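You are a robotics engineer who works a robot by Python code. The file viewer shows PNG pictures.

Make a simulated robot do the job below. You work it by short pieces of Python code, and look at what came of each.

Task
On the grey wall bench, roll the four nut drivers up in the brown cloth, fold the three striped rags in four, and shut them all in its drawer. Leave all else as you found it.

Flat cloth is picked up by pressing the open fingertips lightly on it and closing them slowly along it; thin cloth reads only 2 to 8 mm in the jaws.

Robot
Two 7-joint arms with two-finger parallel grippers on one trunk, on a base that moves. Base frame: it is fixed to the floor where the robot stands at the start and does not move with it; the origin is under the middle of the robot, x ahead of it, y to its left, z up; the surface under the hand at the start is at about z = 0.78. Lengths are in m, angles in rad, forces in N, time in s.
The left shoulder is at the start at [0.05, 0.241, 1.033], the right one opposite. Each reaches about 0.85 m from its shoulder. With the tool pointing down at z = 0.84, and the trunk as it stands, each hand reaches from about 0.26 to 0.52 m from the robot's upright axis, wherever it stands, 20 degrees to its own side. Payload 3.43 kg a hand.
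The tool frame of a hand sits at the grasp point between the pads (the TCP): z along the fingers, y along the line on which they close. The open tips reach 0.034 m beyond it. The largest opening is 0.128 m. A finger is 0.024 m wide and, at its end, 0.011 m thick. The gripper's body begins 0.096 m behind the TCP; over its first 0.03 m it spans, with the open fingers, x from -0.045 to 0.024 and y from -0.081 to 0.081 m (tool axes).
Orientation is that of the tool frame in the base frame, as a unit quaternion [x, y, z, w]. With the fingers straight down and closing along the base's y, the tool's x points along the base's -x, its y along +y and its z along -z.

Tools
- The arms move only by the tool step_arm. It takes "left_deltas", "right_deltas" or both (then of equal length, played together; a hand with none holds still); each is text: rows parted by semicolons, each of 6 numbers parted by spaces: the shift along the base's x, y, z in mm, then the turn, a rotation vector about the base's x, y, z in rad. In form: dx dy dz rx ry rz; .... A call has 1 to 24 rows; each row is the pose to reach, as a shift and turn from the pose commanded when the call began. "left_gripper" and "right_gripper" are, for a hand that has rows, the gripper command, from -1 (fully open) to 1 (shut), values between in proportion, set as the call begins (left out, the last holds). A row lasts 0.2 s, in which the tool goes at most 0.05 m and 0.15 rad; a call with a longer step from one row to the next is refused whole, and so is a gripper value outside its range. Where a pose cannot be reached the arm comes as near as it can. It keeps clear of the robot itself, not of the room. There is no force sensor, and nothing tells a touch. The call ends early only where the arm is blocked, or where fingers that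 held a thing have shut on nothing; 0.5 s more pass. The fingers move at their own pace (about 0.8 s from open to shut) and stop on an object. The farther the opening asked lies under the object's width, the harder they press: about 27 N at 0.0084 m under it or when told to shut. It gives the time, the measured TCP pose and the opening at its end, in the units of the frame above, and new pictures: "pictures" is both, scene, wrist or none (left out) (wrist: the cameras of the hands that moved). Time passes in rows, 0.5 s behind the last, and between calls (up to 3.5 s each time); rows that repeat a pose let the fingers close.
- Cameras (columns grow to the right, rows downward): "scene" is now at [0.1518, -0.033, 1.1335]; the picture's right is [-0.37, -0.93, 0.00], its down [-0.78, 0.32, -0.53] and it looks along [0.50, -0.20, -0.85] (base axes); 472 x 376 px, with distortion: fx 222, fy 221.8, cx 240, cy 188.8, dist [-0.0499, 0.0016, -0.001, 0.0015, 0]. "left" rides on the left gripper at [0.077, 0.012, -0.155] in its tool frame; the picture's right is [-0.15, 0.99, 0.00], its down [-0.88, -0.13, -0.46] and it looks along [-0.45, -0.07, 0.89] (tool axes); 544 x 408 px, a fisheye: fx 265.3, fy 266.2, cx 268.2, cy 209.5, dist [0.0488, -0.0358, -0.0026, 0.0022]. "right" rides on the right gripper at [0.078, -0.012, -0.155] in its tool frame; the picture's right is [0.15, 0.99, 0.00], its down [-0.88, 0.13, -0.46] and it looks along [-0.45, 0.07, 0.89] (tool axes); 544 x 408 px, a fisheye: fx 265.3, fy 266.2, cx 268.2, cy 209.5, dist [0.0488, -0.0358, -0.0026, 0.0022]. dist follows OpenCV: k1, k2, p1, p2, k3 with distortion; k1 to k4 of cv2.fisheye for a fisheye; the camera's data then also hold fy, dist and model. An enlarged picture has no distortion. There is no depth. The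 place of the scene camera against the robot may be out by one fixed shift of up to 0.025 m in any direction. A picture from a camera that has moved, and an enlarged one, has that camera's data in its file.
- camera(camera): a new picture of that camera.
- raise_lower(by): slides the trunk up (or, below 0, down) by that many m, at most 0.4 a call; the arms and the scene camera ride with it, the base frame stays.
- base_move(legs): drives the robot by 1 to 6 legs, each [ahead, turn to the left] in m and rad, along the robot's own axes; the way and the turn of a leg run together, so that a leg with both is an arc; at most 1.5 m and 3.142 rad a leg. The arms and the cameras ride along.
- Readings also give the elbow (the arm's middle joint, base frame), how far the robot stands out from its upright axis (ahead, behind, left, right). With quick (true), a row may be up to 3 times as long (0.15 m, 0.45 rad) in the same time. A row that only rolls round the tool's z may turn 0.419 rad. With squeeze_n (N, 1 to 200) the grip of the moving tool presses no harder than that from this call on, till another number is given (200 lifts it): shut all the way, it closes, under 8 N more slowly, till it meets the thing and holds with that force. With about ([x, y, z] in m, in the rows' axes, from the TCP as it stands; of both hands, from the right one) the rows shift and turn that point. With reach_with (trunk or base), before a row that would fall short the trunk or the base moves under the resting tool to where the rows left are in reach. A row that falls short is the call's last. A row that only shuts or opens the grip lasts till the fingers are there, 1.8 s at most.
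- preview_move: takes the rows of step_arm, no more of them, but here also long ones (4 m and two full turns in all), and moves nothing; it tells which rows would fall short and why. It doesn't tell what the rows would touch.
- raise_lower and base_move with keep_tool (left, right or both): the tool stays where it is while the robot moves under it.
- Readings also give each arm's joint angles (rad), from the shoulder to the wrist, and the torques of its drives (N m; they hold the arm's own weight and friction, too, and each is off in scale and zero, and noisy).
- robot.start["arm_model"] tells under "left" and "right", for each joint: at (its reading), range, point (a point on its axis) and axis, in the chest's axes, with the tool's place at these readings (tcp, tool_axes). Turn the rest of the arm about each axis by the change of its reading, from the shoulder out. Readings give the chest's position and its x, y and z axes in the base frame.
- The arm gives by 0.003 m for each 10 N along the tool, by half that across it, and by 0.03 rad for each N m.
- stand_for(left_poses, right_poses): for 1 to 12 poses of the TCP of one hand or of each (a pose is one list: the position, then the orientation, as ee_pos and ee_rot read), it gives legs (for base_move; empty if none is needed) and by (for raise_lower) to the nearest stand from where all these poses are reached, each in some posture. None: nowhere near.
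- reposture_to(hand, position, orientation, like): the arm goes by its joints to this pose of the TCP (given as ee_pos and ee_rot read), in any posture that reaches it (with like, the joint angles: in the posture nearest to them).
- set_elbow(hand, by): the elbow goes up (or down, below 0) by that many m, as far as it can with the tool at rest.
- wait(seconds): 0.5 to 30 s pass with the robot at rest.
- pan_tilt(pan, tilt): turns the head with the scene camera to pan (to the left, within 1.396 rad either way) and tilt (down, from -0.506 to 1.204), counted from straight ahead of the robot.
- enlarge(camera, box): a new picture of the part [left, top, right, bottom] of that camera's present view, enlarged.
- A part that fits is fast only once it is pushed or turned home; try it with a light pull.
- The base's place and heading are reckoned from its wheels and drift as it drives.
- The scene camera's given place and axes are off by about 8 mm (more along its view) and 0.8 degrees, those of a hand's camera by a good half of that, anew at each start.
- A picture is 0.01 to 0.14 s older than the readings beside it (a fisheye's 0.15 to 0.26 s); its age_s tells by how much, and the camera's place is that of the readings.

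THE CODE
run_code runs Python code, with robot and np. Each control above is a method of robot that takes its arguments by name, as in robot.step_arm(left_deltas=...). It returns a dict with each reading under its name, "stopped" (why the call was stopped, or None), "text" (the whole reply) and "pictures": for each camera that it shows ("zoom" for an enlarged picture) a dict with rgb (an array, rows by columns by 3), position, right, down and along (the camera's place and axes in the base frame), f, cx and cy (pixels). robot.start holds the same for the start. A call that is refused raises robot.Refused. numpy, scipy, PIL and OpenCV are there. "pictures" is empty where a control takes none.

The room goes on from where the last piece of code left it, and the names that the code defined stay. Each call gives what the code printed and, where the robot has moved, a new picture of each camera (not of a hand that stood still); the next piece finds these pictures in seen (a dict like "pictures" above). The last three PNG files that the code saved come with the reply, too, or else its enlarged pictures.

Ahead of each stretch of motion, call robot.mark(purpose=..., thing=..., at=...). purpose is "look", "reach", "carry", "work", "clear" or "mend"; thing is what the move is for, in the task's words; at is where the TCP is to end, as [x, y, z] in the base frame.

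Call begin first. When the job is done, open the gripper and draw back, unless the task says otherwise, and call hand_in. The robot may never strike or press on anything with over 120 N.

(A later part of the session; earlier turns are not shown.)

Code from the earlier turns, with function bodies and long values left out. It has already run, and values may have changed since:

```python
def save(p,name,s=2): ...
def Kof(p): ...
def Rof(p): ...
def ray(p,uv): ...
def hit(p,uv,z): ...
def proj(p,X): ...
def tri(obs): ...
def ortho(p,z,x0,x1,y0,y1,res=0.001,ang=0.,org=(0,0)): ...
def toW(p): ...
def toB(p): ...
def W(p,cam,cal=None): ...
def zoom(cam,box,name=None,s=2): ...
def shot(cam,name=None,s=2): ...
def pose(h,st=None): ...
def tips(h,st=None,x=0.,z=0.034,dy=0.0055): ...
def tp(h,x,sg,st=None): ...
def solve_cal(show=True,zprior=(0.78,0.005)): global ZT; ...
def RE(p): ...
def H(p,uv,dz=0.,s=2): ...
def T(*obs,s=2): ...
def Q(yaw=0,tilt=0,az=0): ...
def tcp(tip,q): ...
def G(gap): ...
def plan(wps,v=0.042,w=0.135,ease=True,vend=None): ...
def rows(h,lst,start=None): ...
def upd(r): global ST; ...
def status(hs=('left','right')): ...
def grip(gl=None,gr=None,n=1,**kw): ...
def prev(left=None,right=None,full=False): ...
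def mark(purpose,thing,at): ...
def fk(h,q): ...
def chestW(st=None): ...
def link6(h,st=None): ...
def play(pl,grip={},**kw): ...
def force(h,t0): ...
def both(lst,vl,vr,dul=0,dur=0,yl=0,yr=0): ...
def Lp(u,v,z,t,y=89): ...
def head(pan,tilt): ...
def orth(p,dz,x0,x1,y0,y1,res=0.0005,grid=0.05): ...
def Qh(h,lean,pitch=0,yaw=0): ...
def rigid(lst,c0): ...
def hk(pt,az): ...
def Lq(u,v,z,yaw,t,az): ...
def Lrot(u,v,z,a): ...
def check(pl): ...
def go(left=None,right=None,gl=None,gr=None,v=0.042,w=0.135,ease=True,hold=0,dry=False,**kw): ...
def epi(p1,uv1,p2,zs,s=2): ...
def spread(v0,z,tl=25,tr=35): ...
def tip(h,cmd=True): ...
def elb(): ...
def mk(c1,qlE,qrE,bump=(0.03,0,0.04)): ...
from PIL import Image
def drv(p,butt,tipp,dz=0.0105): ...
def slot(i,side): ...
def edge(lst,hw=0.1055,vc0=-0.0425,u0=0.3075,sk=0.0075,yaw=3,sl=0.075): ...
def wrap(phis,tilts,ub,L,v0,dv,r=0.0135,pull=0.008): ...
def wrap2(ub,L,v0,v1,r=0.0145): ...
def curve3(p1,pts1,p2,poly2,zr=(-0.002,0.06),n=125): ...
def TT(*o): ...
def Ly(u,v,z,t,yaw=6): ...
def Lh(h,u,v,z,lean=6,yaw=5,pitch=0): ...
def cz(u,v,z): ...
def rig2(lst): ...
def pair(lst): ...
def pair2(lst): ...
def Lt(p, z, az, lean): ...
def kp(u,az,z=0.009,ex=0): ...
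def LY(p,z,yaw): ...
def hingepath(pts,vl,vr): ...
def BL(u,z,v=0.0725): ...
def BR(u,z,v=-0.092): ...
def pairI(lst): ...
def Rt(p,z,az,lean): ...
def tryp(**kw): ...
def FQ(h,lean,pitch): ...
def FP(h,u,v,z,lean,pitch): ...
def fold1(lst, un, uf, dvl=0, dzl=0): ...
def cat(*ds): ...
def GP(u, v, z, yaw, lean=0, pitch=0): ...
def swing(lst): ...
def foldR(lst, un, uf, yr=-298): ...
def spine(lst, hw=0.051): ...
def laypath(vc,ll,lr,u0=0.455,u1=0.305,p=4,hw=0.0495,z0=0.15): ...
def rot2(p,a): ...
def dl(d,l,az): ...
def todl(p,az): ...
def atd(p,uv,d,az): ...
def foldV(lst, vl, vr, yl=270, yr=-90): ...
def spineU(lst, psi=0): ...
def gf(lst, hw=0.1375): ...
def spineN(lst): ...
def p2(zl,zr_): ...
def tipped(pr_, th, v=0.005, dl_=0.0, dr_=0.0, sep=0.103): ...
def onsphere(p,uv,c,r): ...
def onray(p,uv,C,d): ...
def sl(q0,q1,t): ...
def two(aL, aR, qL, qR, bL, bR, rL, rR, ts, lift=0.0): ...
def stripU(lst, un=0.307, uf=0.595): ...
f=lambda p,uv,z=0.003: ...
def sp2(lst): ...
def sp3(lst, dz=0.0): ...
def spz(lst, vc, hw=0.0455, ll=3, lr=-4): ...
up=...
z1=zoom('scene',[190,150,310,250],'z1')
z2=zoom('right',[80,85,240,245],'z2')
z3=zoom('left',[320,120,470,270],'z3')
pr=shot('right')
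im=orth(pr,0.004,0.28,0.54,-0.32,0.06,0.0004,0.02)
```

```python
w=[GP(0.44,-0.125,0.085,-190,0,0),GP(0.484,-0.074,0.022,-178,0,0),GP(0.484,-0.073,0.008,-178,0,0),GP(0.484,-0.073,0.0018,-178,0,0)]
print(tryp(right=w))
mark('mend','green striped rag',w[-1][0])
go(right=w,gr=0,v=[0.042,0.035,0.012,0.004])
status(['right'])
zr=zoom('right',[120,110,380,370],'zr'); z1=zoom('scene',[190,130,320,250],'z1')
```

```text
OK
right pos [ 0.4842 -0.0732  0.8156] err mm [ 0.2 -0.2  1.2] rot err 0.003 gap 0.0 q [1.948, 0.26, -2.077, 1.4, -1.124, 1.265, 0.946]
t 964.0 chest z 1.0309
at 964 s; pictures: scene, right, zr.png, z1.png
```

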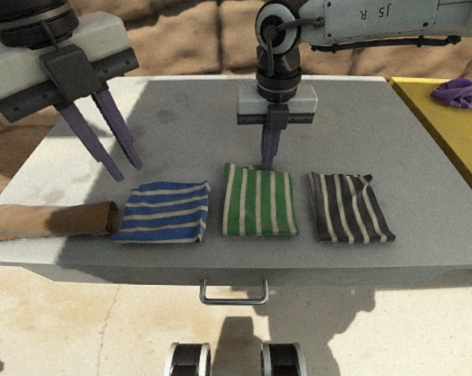

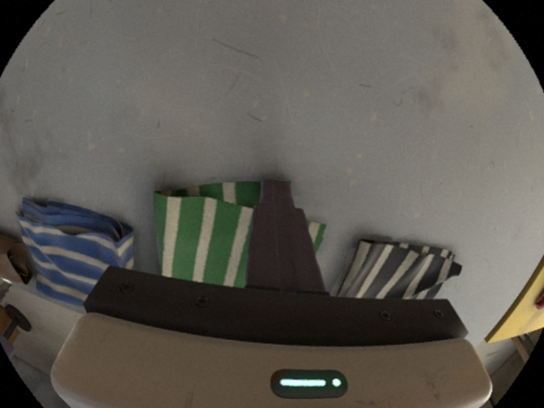

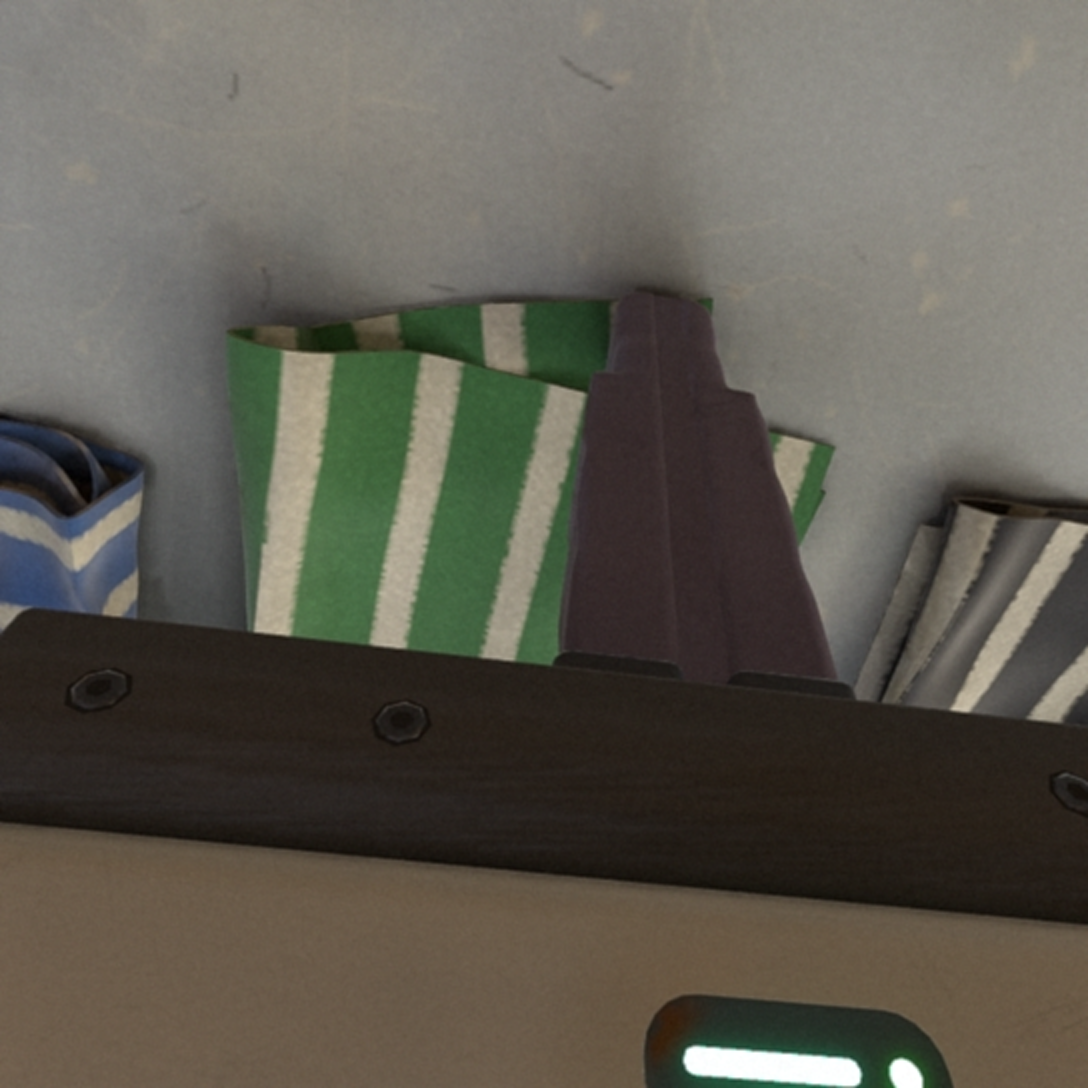

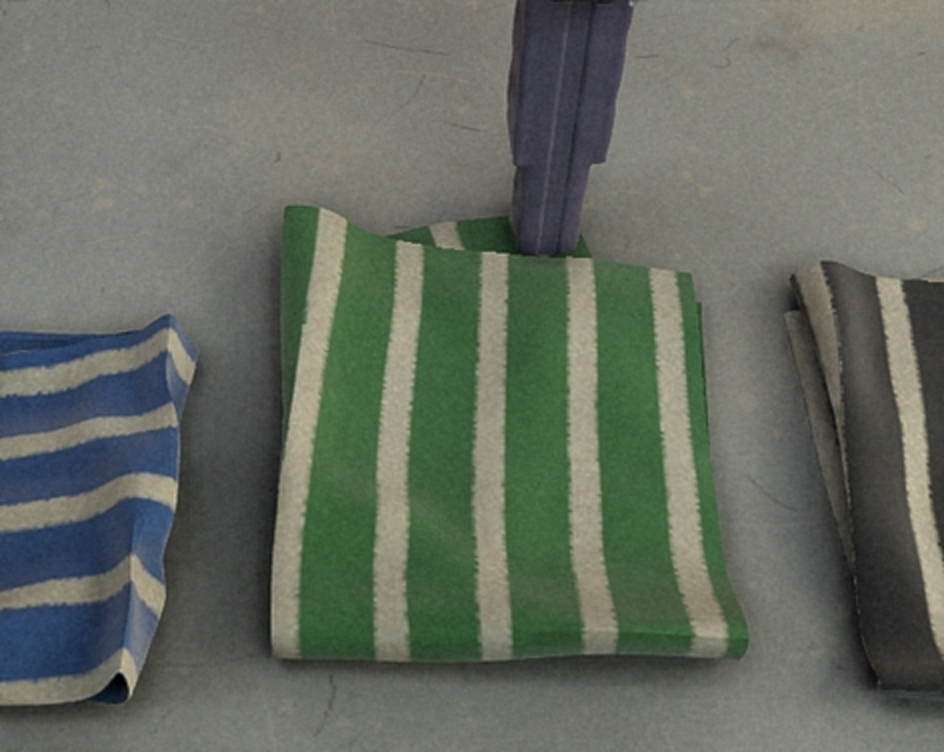

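```python
go(right=[GP(0.479,-0.093,0.0016,-184,0,0)],v=0.006)
status(['right'])
zr=zoom('right',[120,110,380,370],'zr'); z1=zoom('scene',[190,130,320,250],'z1')
```

```text
right pos [ 0.4789 -0.0927  0.8155] err mm [-0.1  0.3  1.3] rot err 0.008 gap 0.0 q [1.972, 0.323, -2.1, 1.47, -1.133, 1.241, 1.047]
t 965.5 chest z 1.0309
at 965 s; pictures: scene, right, zr.png, z1.png
```

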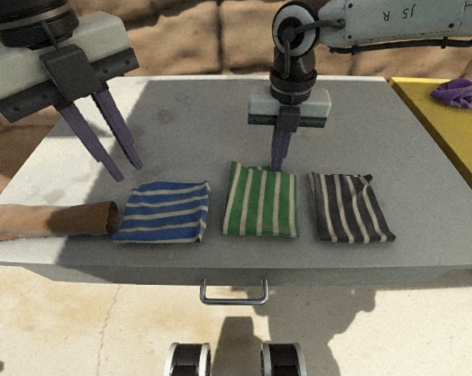

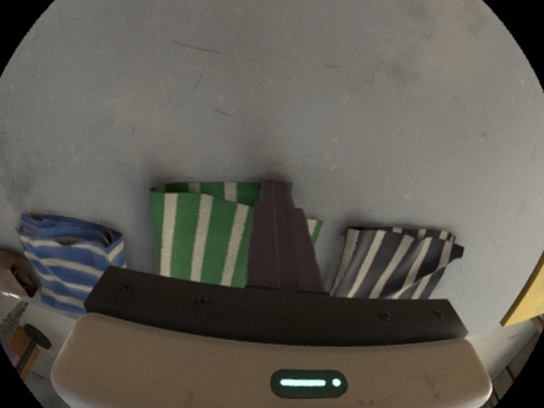

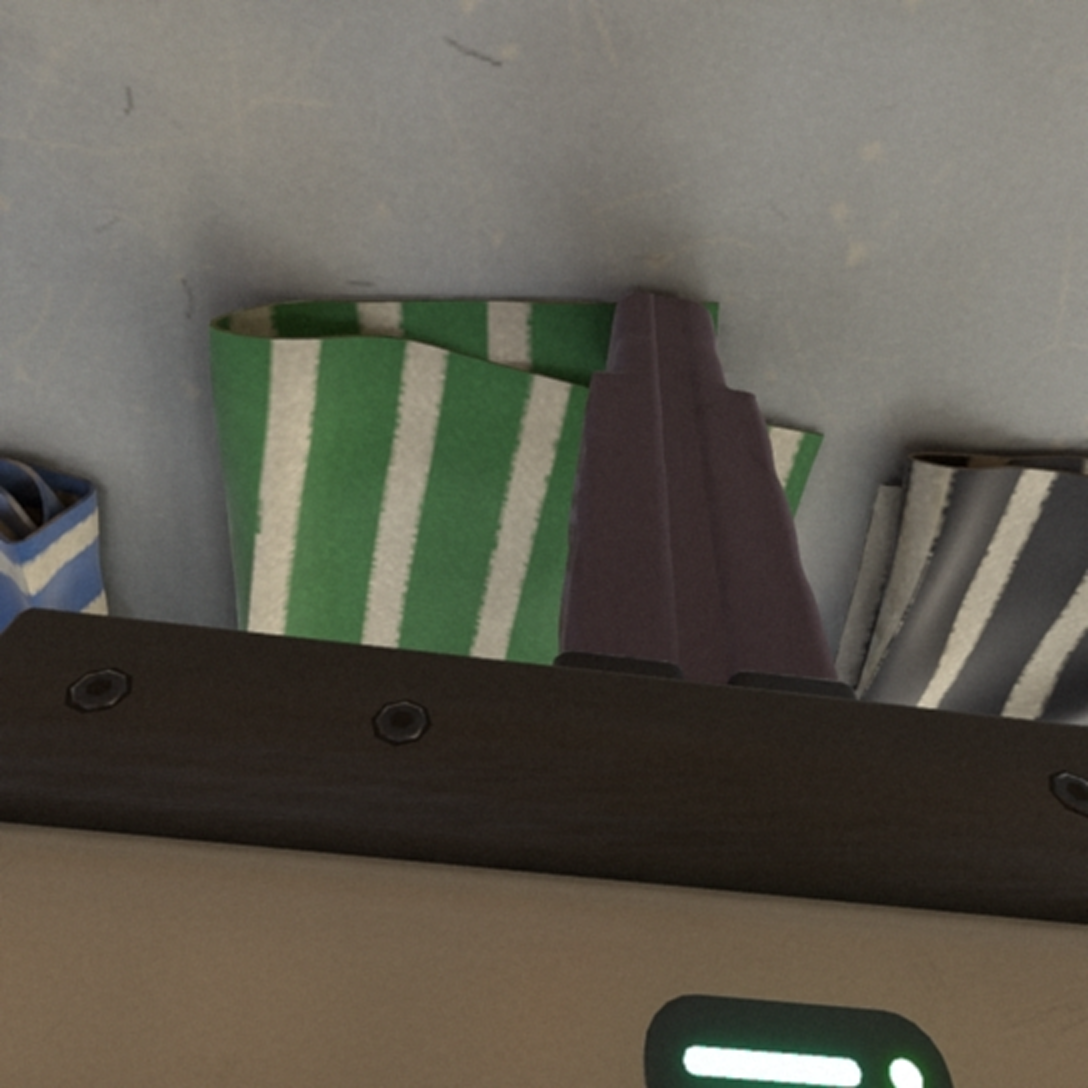

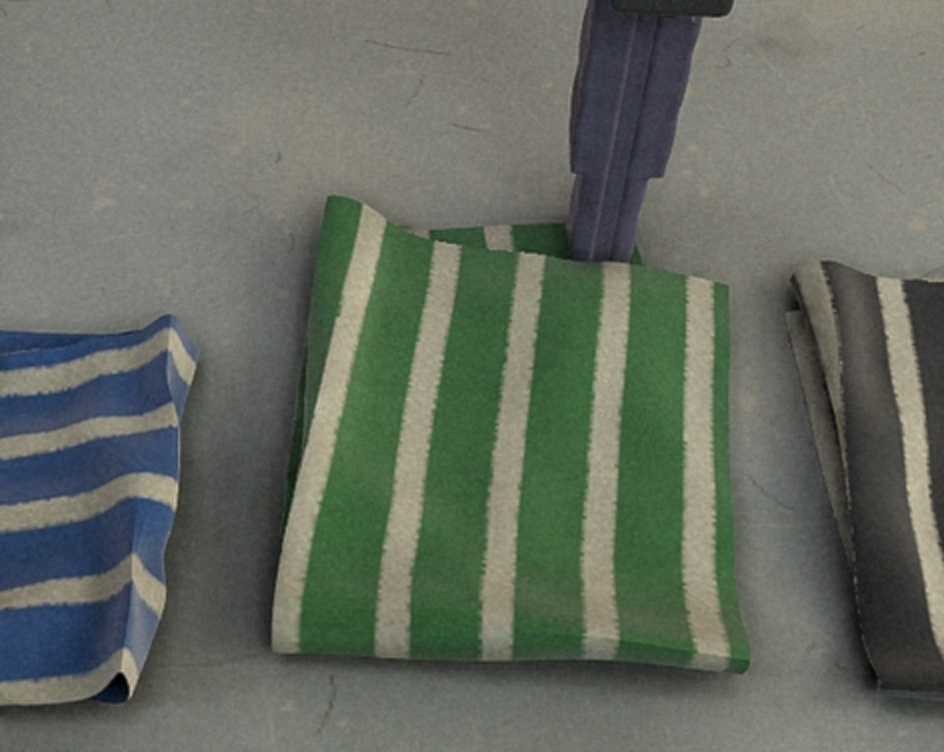

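```python
for ln,yaw,pt in [(15,270,0),(20,270,0),(25,270,0),(12,270,8)]:
    w=[GP(0.41,0.06,0.09,255,ln*.7,pt),GP(0.44,-0.022,0.03,yaw,ln,pt),GP(0.44,-0.025,0.010,yaw,ln,pt),GP(0.449,0.005,0.010,yaw+10,ln,pt)]
    print(ln,yaw,pt,tryp(left=w))
print('top corner',f(z1,(728,284),0.003),'2nd corner',f(zr,(718,303),0.001),'stripe5 end',TT((zr,(296,338)),(z1,(373,213))),'crest',TT((zr,(210,325)),(z1,(328,198))))
print('bottom fold',f(z1,(292,440),0.003),f(z1,(297,400),0.003))
```

```text
15 270 0 OK
20 270 0 OK
25 270 0 OK
12 270 8 OK
top corner [ 0.4582 -0.1345] 2nd corner [ 0.4907 -0.1062] stripe5 end (array([ 0.4808, -0.0126,  0.0153]), array([1.1, 1.1])) crest (array([0.4842, 0.0033, 0.0194]), array([0.8, 0.8]))
bottom fold [0.3934 0.0143] [0.4092 0.0133]
at 965 s; pictures: scene
```

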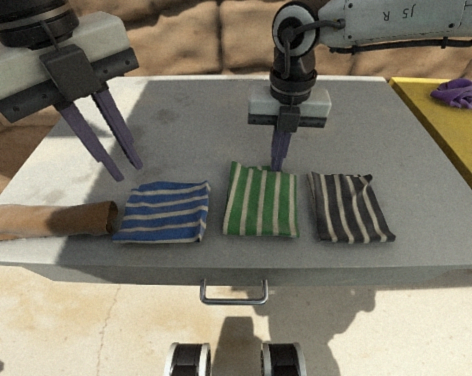

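```python
w=[GP(0.41,0.06,0.09,255,10,0),GP(0.444,-0.026,0.032,270,15,0),GP(0.445,-0.03,0.016,270,15,0),GP(0.445,-0.03,0.0098,270,15,0)]
mark('mend','green striped rag',w[-1][0])
go(left=w,gl=0,v=[0.042,0.035,0.012,0.004])
status()
zr=zoom('right',[120,110,380,370],'zr'); z1=zoom('scene',[190,130,320,250],'z1')
```

```text
left pos [ 0.4445 -0.0211  0.8216] err mm [-0.5  0.1  0.4] rot err 0.008 gap 0.0 q [2.103, 0.126, -2.243, 1.522, -0.773, 0.869, 2.531]
right pos [ 0.4795 -0.0934  0.8155] err mm [ 0.5 -0.4  1.3] rot err 0.008 gap 0.0 q [1.969, 0.319, -2.098, 1.459, -1.127, 1.248, 1.044]
t 968.1 chest z 1.0309
at 968 s; pictures: scene, left, zr.png, z1.png
```

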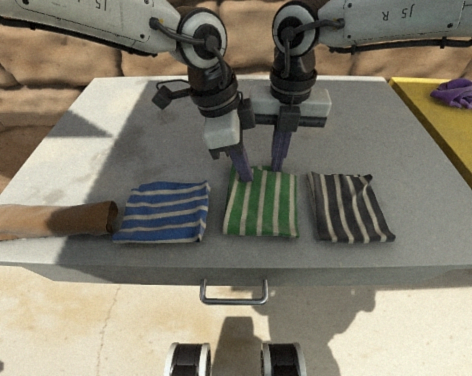

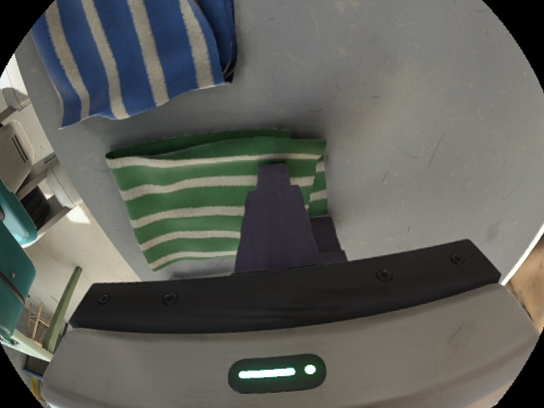

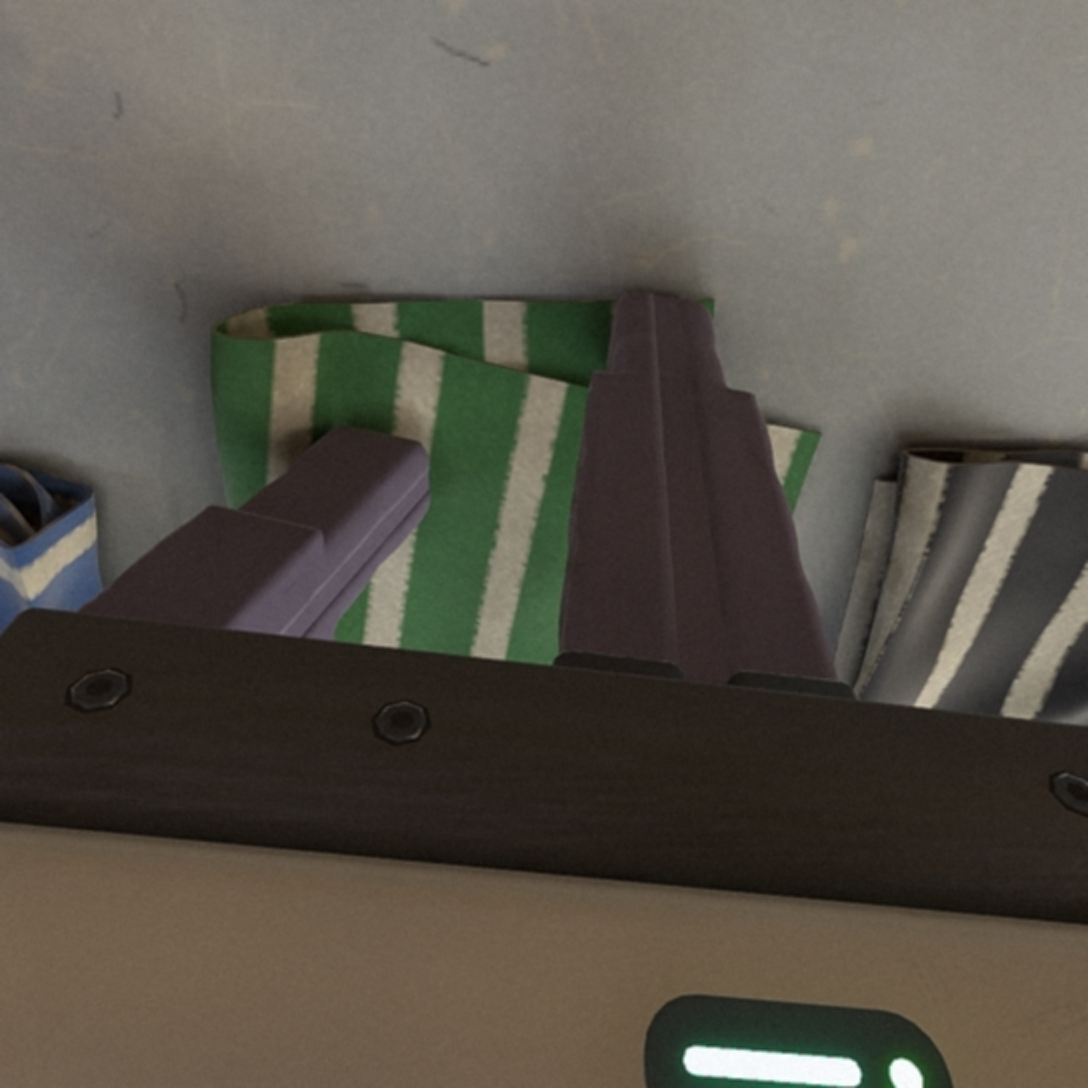

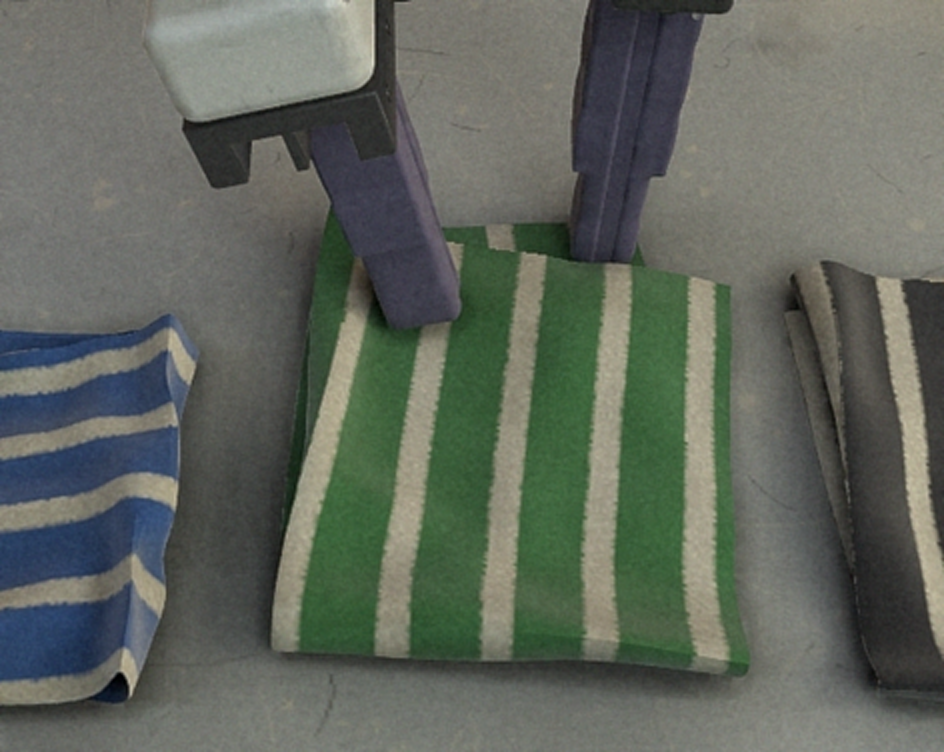

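```python
go(left=[GP(0.4485,-0.0175,0.0096,275,15,0),GP(0.451,-0.005,0.0096,280,15,0)],v=0.005)
status()
zr=zoom('right',[120,110,380,370],'zr'); z1=zoom('scene',[190,130,320,250],'z1'); zl=zoom('left',[90,80,350,300],'zl')
```

```text
left pos [0.4506 0.004  0.8214] err mm [-0.4  0.2  0.4] rot err 0.004 gap 0.0 q [2.121, 0.173, -2.285, 1.538, -0.737, 0.867, 2.628]
right pos [ 0.4798 -0.0931  0.8155] err mm [ 0.8 -0.1  1.3] rot err 0.002 gap 0.0 q [1.969, 0.319, -2.098, 1.457, -1.127, 1.248, 1.037]
t 969.8 chest z 1.0309
at 970 s; pictures: scene, left, zr.png, z1.png, zl.png
```

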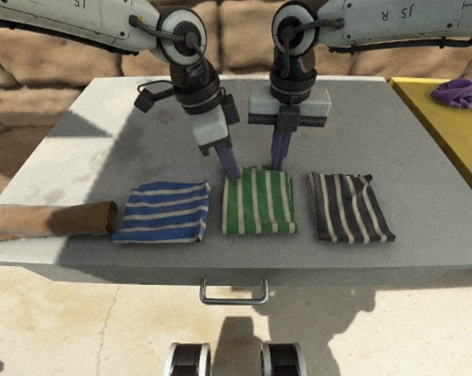

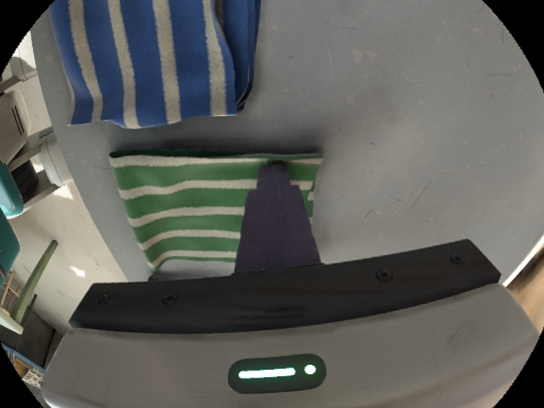

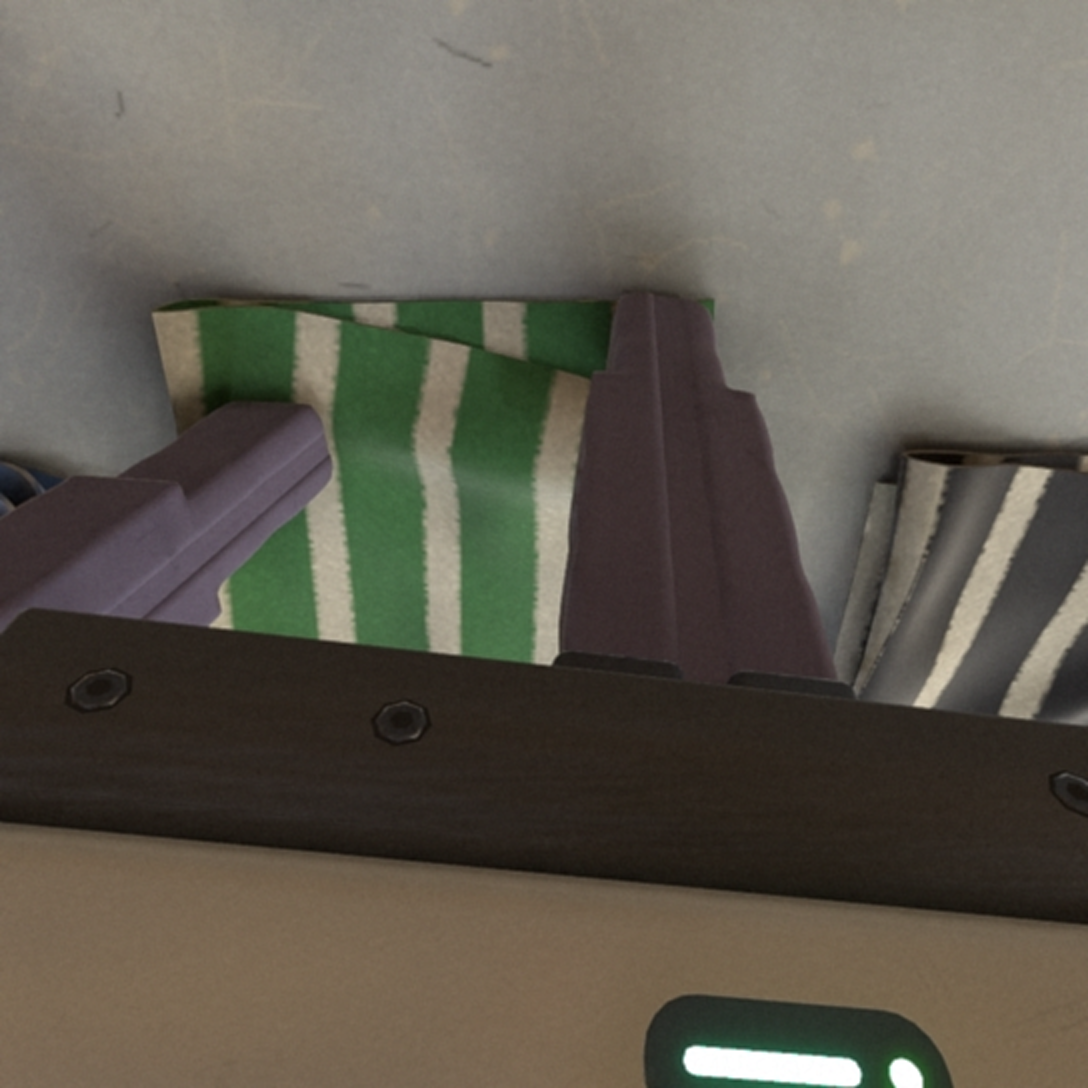

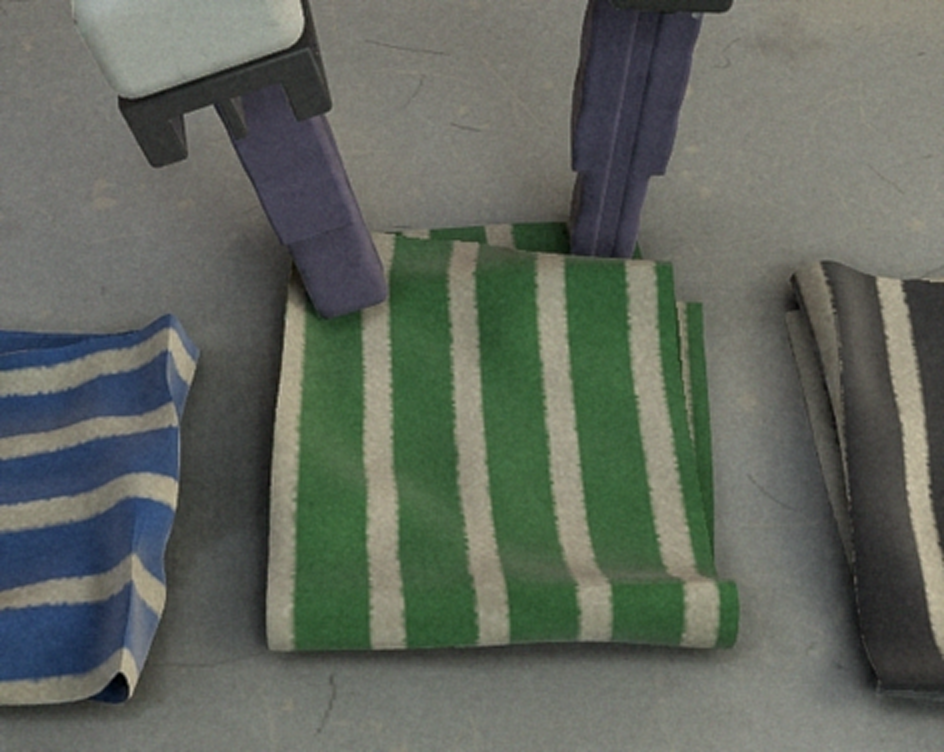

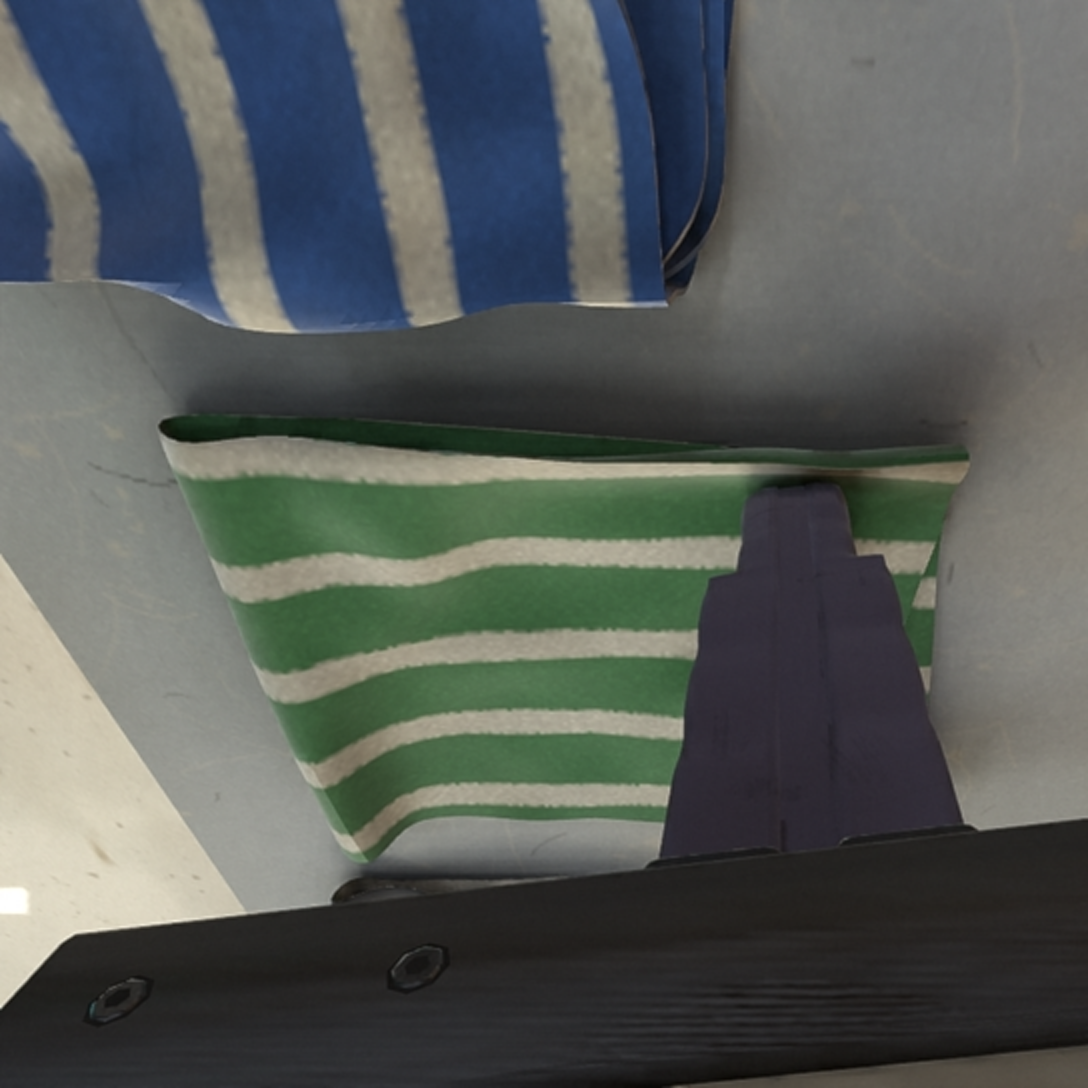

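```python
print('A end',TT((zr,(153,312)),(zl,(968,455))),'top corner',f(z1,(672,262),0.004),'bottom',f(z1,(703,303),0.001))
w=[GP(0.455,-0.005,0.02,278,15,0),GP(0.484,-0.004,0.022,272,15,0),GP(0.487,-0.003,0.012,270,15,0),GP(0.487,-0.003,0.0064,270,15,0)]
go(left=w,v=[0.012,0.025,0.012,0.004])
status(['left'])
zl=zoom('left',[90,80,350,300],'zl'); zr=zoom('right',[120,110,380,370],'zr')
```

```text
A end (array([0.4832, 0.0175, 0.0114]), array([0.2, 0.2])) top corner [ 0.4677 -0.1163] bottom [ 0.4513 -0.1253]
left pos [0.4867 0.0063 0.8188] err mm [-0.3  0.5  1. ] rot err 0.002 gap 0.0 q [2.028, 0.164, -2.239, 1.368, -0.764, 0.956, 2.388]
t 971.5 chest z 1.0309
at 971 s; pictures: scene, left, zl.png, zr.png
```

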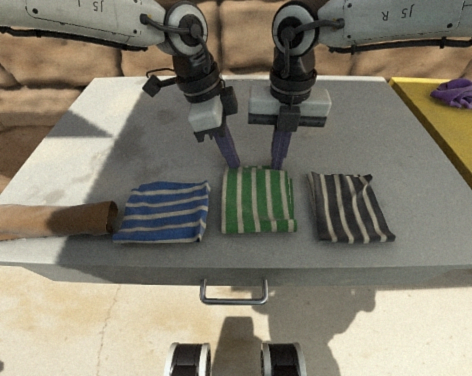

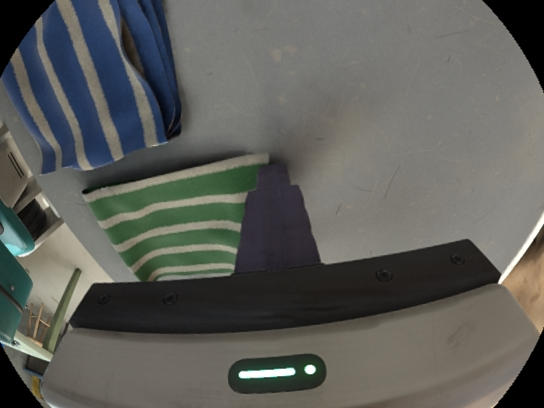

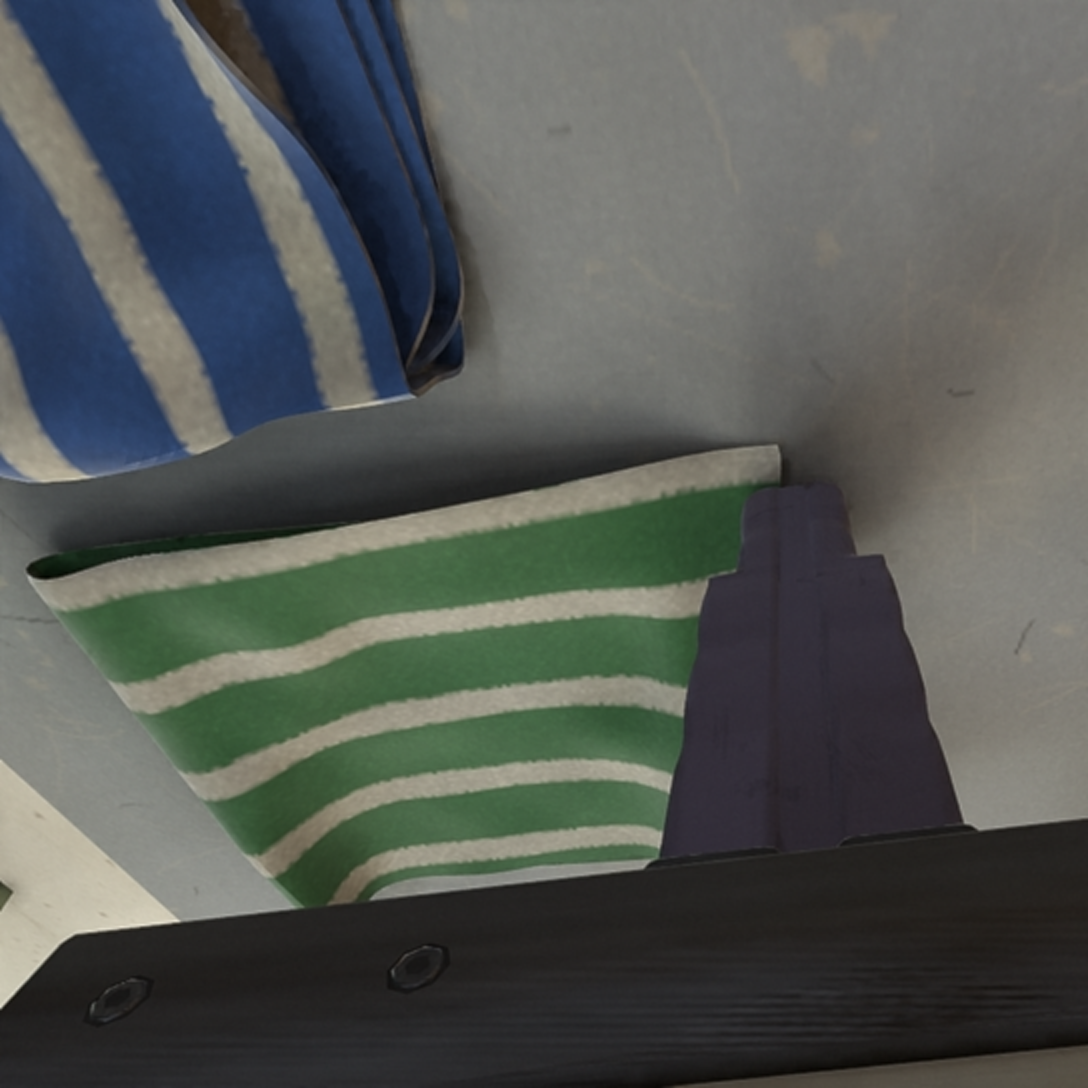

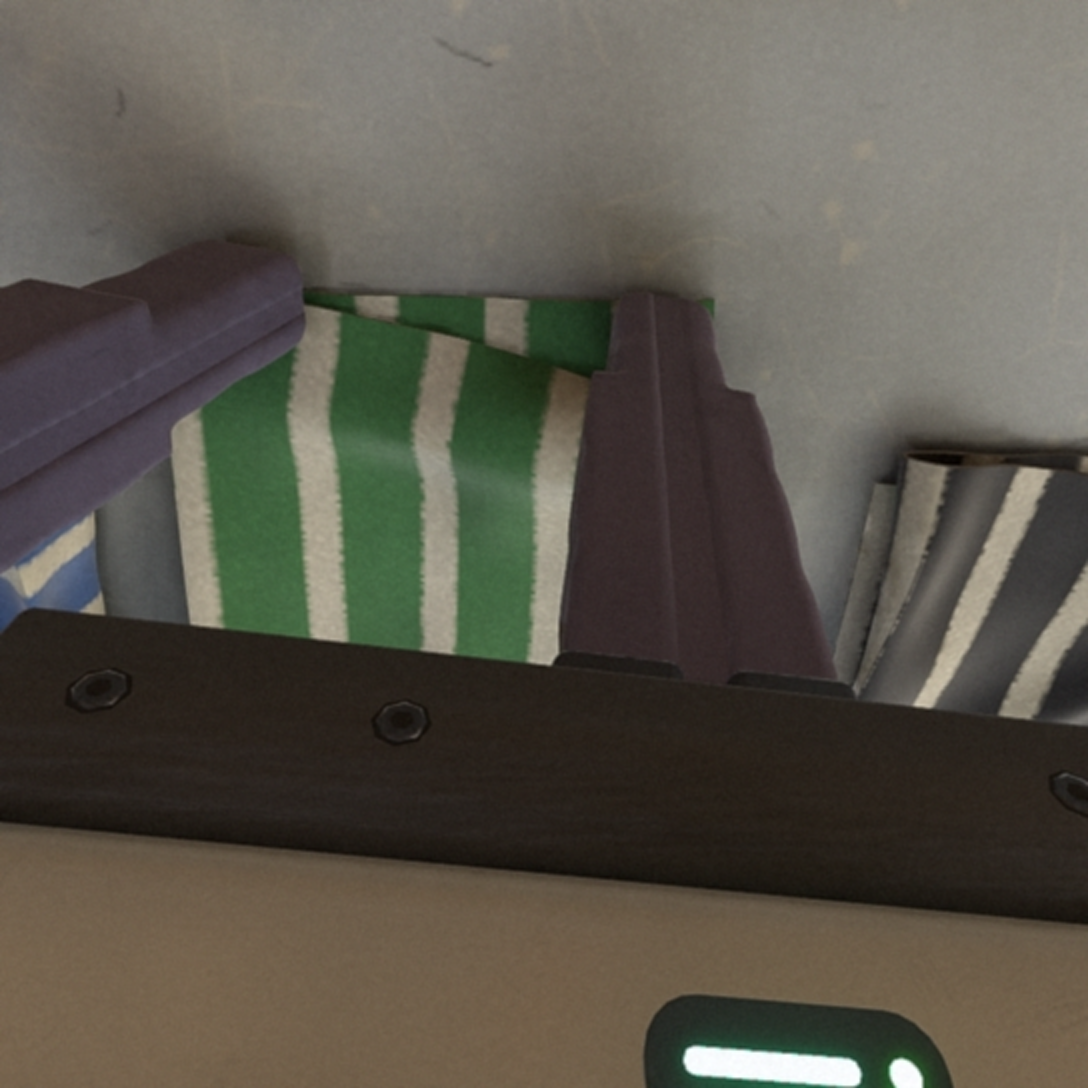

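```python
go(left=[GP(0.467,-0.003,0.0066,270,15,0)],right=[GP(0.4605,-0.099,0.0024,-186,0,0)],v=0.005)
status()
zr=zoom('right',[120,110,380,370],'zr'); z1=zoom('scene',[190,130,320,250],'z1'); zl=zoom('left',[90,80,350,300],'zl')
```

```text
left pos [0.4672 0.0059 0.8186] err mm [0.2 0.1 0.6] rot err 0.004 gap 0.0 q [2.068, 0.183, -2.25, 1.47, -0.777, 0.909, 2.442]
right pos [ 0.4604 -0.0985  0.8156] err mm [-0.1  0.5  0.6] rot err 0.007 gap 0.0 q [2.002, 0.36, -2.11, 1.566, -1.143, 1.222, 1.129]
t 973.0 chest z 1.0309
at 973 s; pictures: scene, right, left, zr.png, z1.png, zl.png
```

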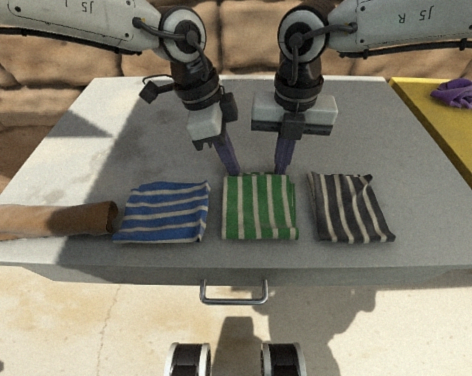

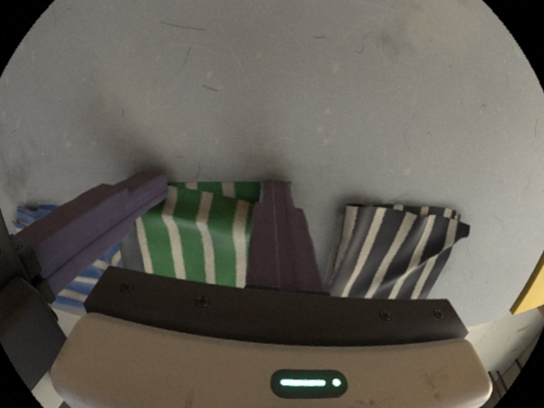

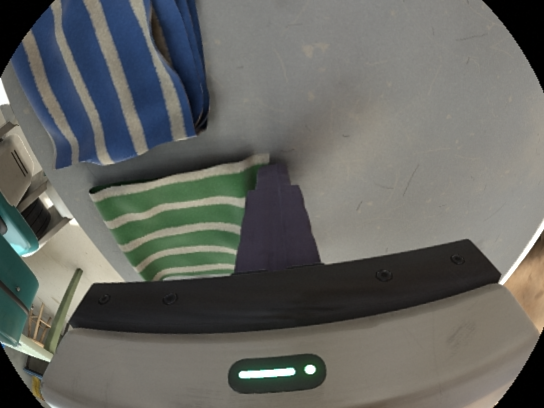

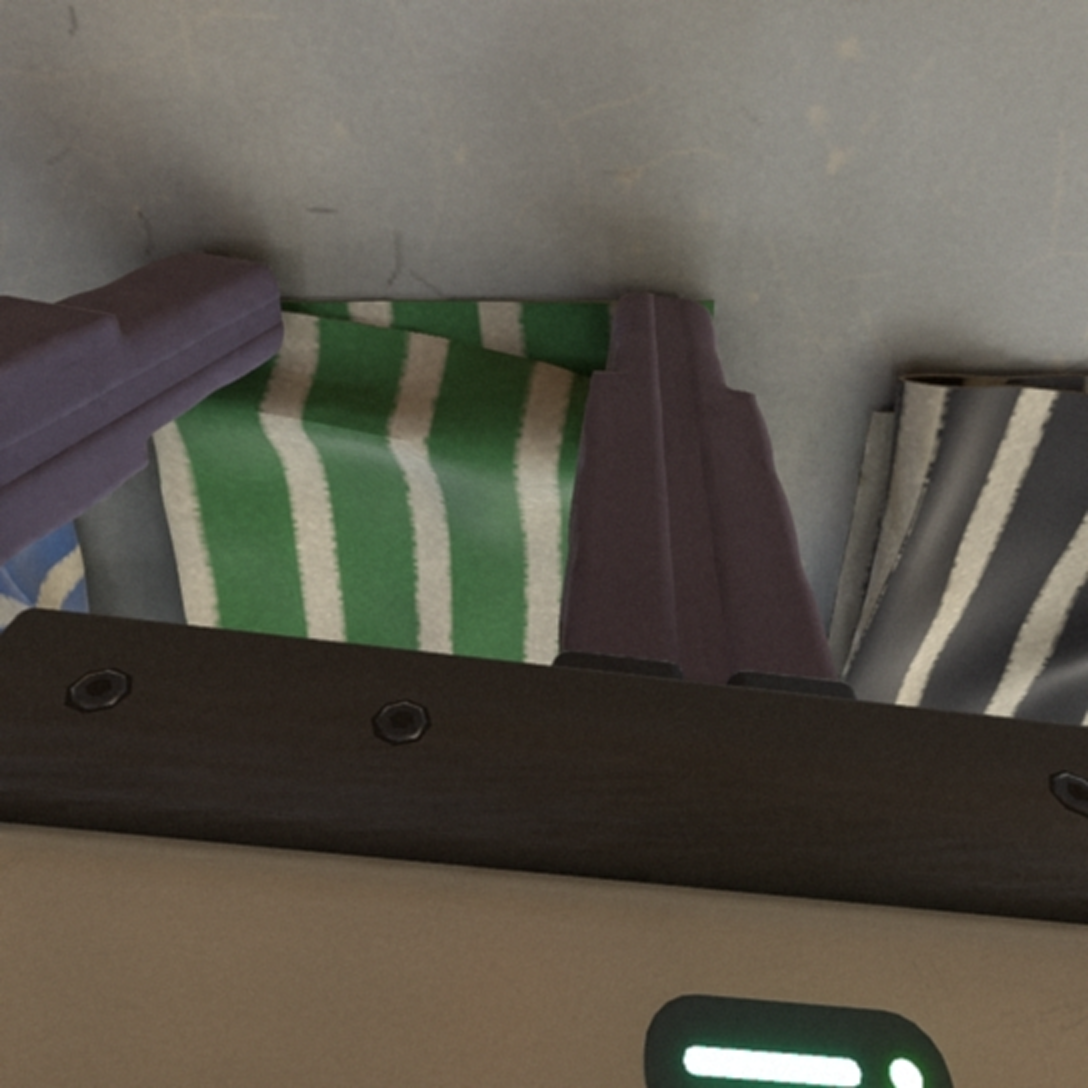

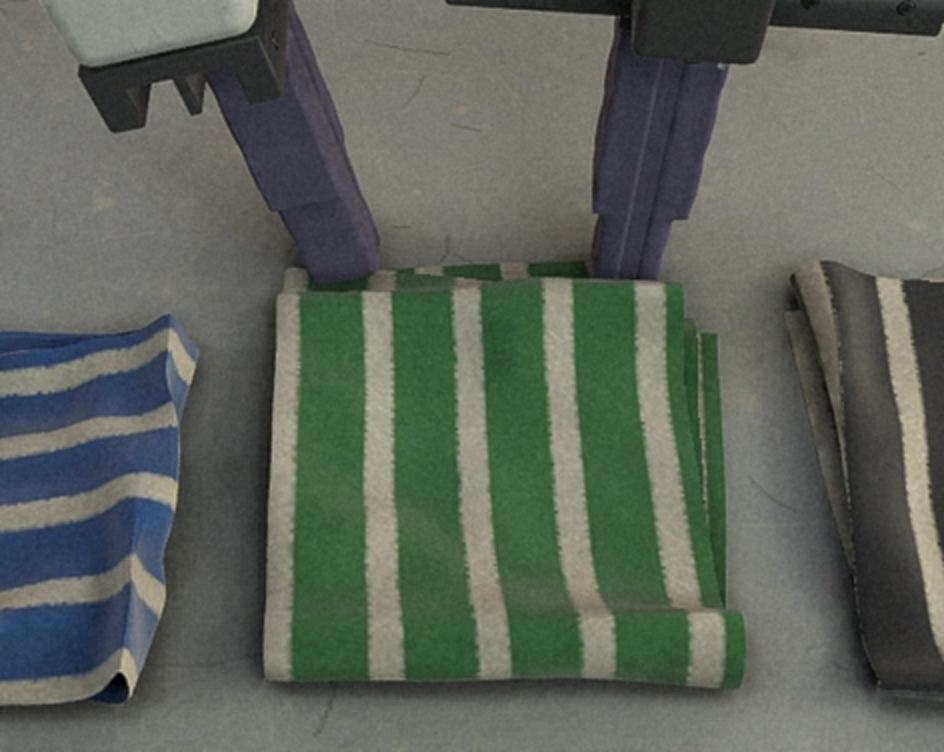

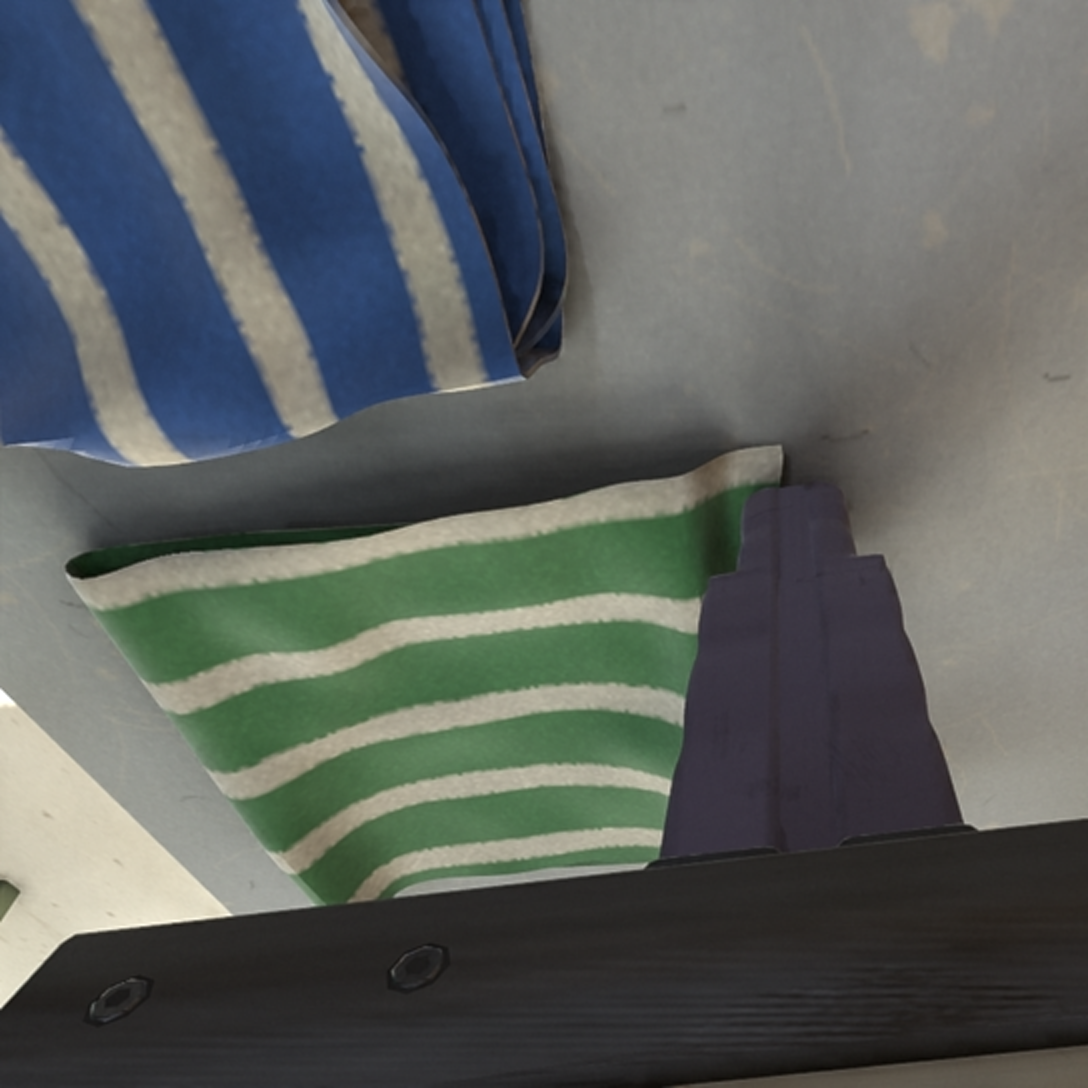

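```python
up=dict(left=[GP(0.467,0.002,0.03,270,15,0),GP(0.45,0.08,0.10,262,8,0),GP(0.42,0.17,0.12,255,3,0)],right=[GP(0.462,-0.099,0.03,-186,0,0),GP(0.47,-0.13,0.09,-190,0,0),GP(0.46,-0.16,0.11,-200,0,0)])
mark('clear','green striped rag',up['left'][-1][0])
go(**up,v=[0.02,0.04,0.04])
z1=zoom('scene',[200,150,320,255],'z1'); pr=shot('right','pr'); pl=shot('left','pl')
```

```text
at 975 s; pictures: scene, right, left, z1.png, pr.png, pl.png
```

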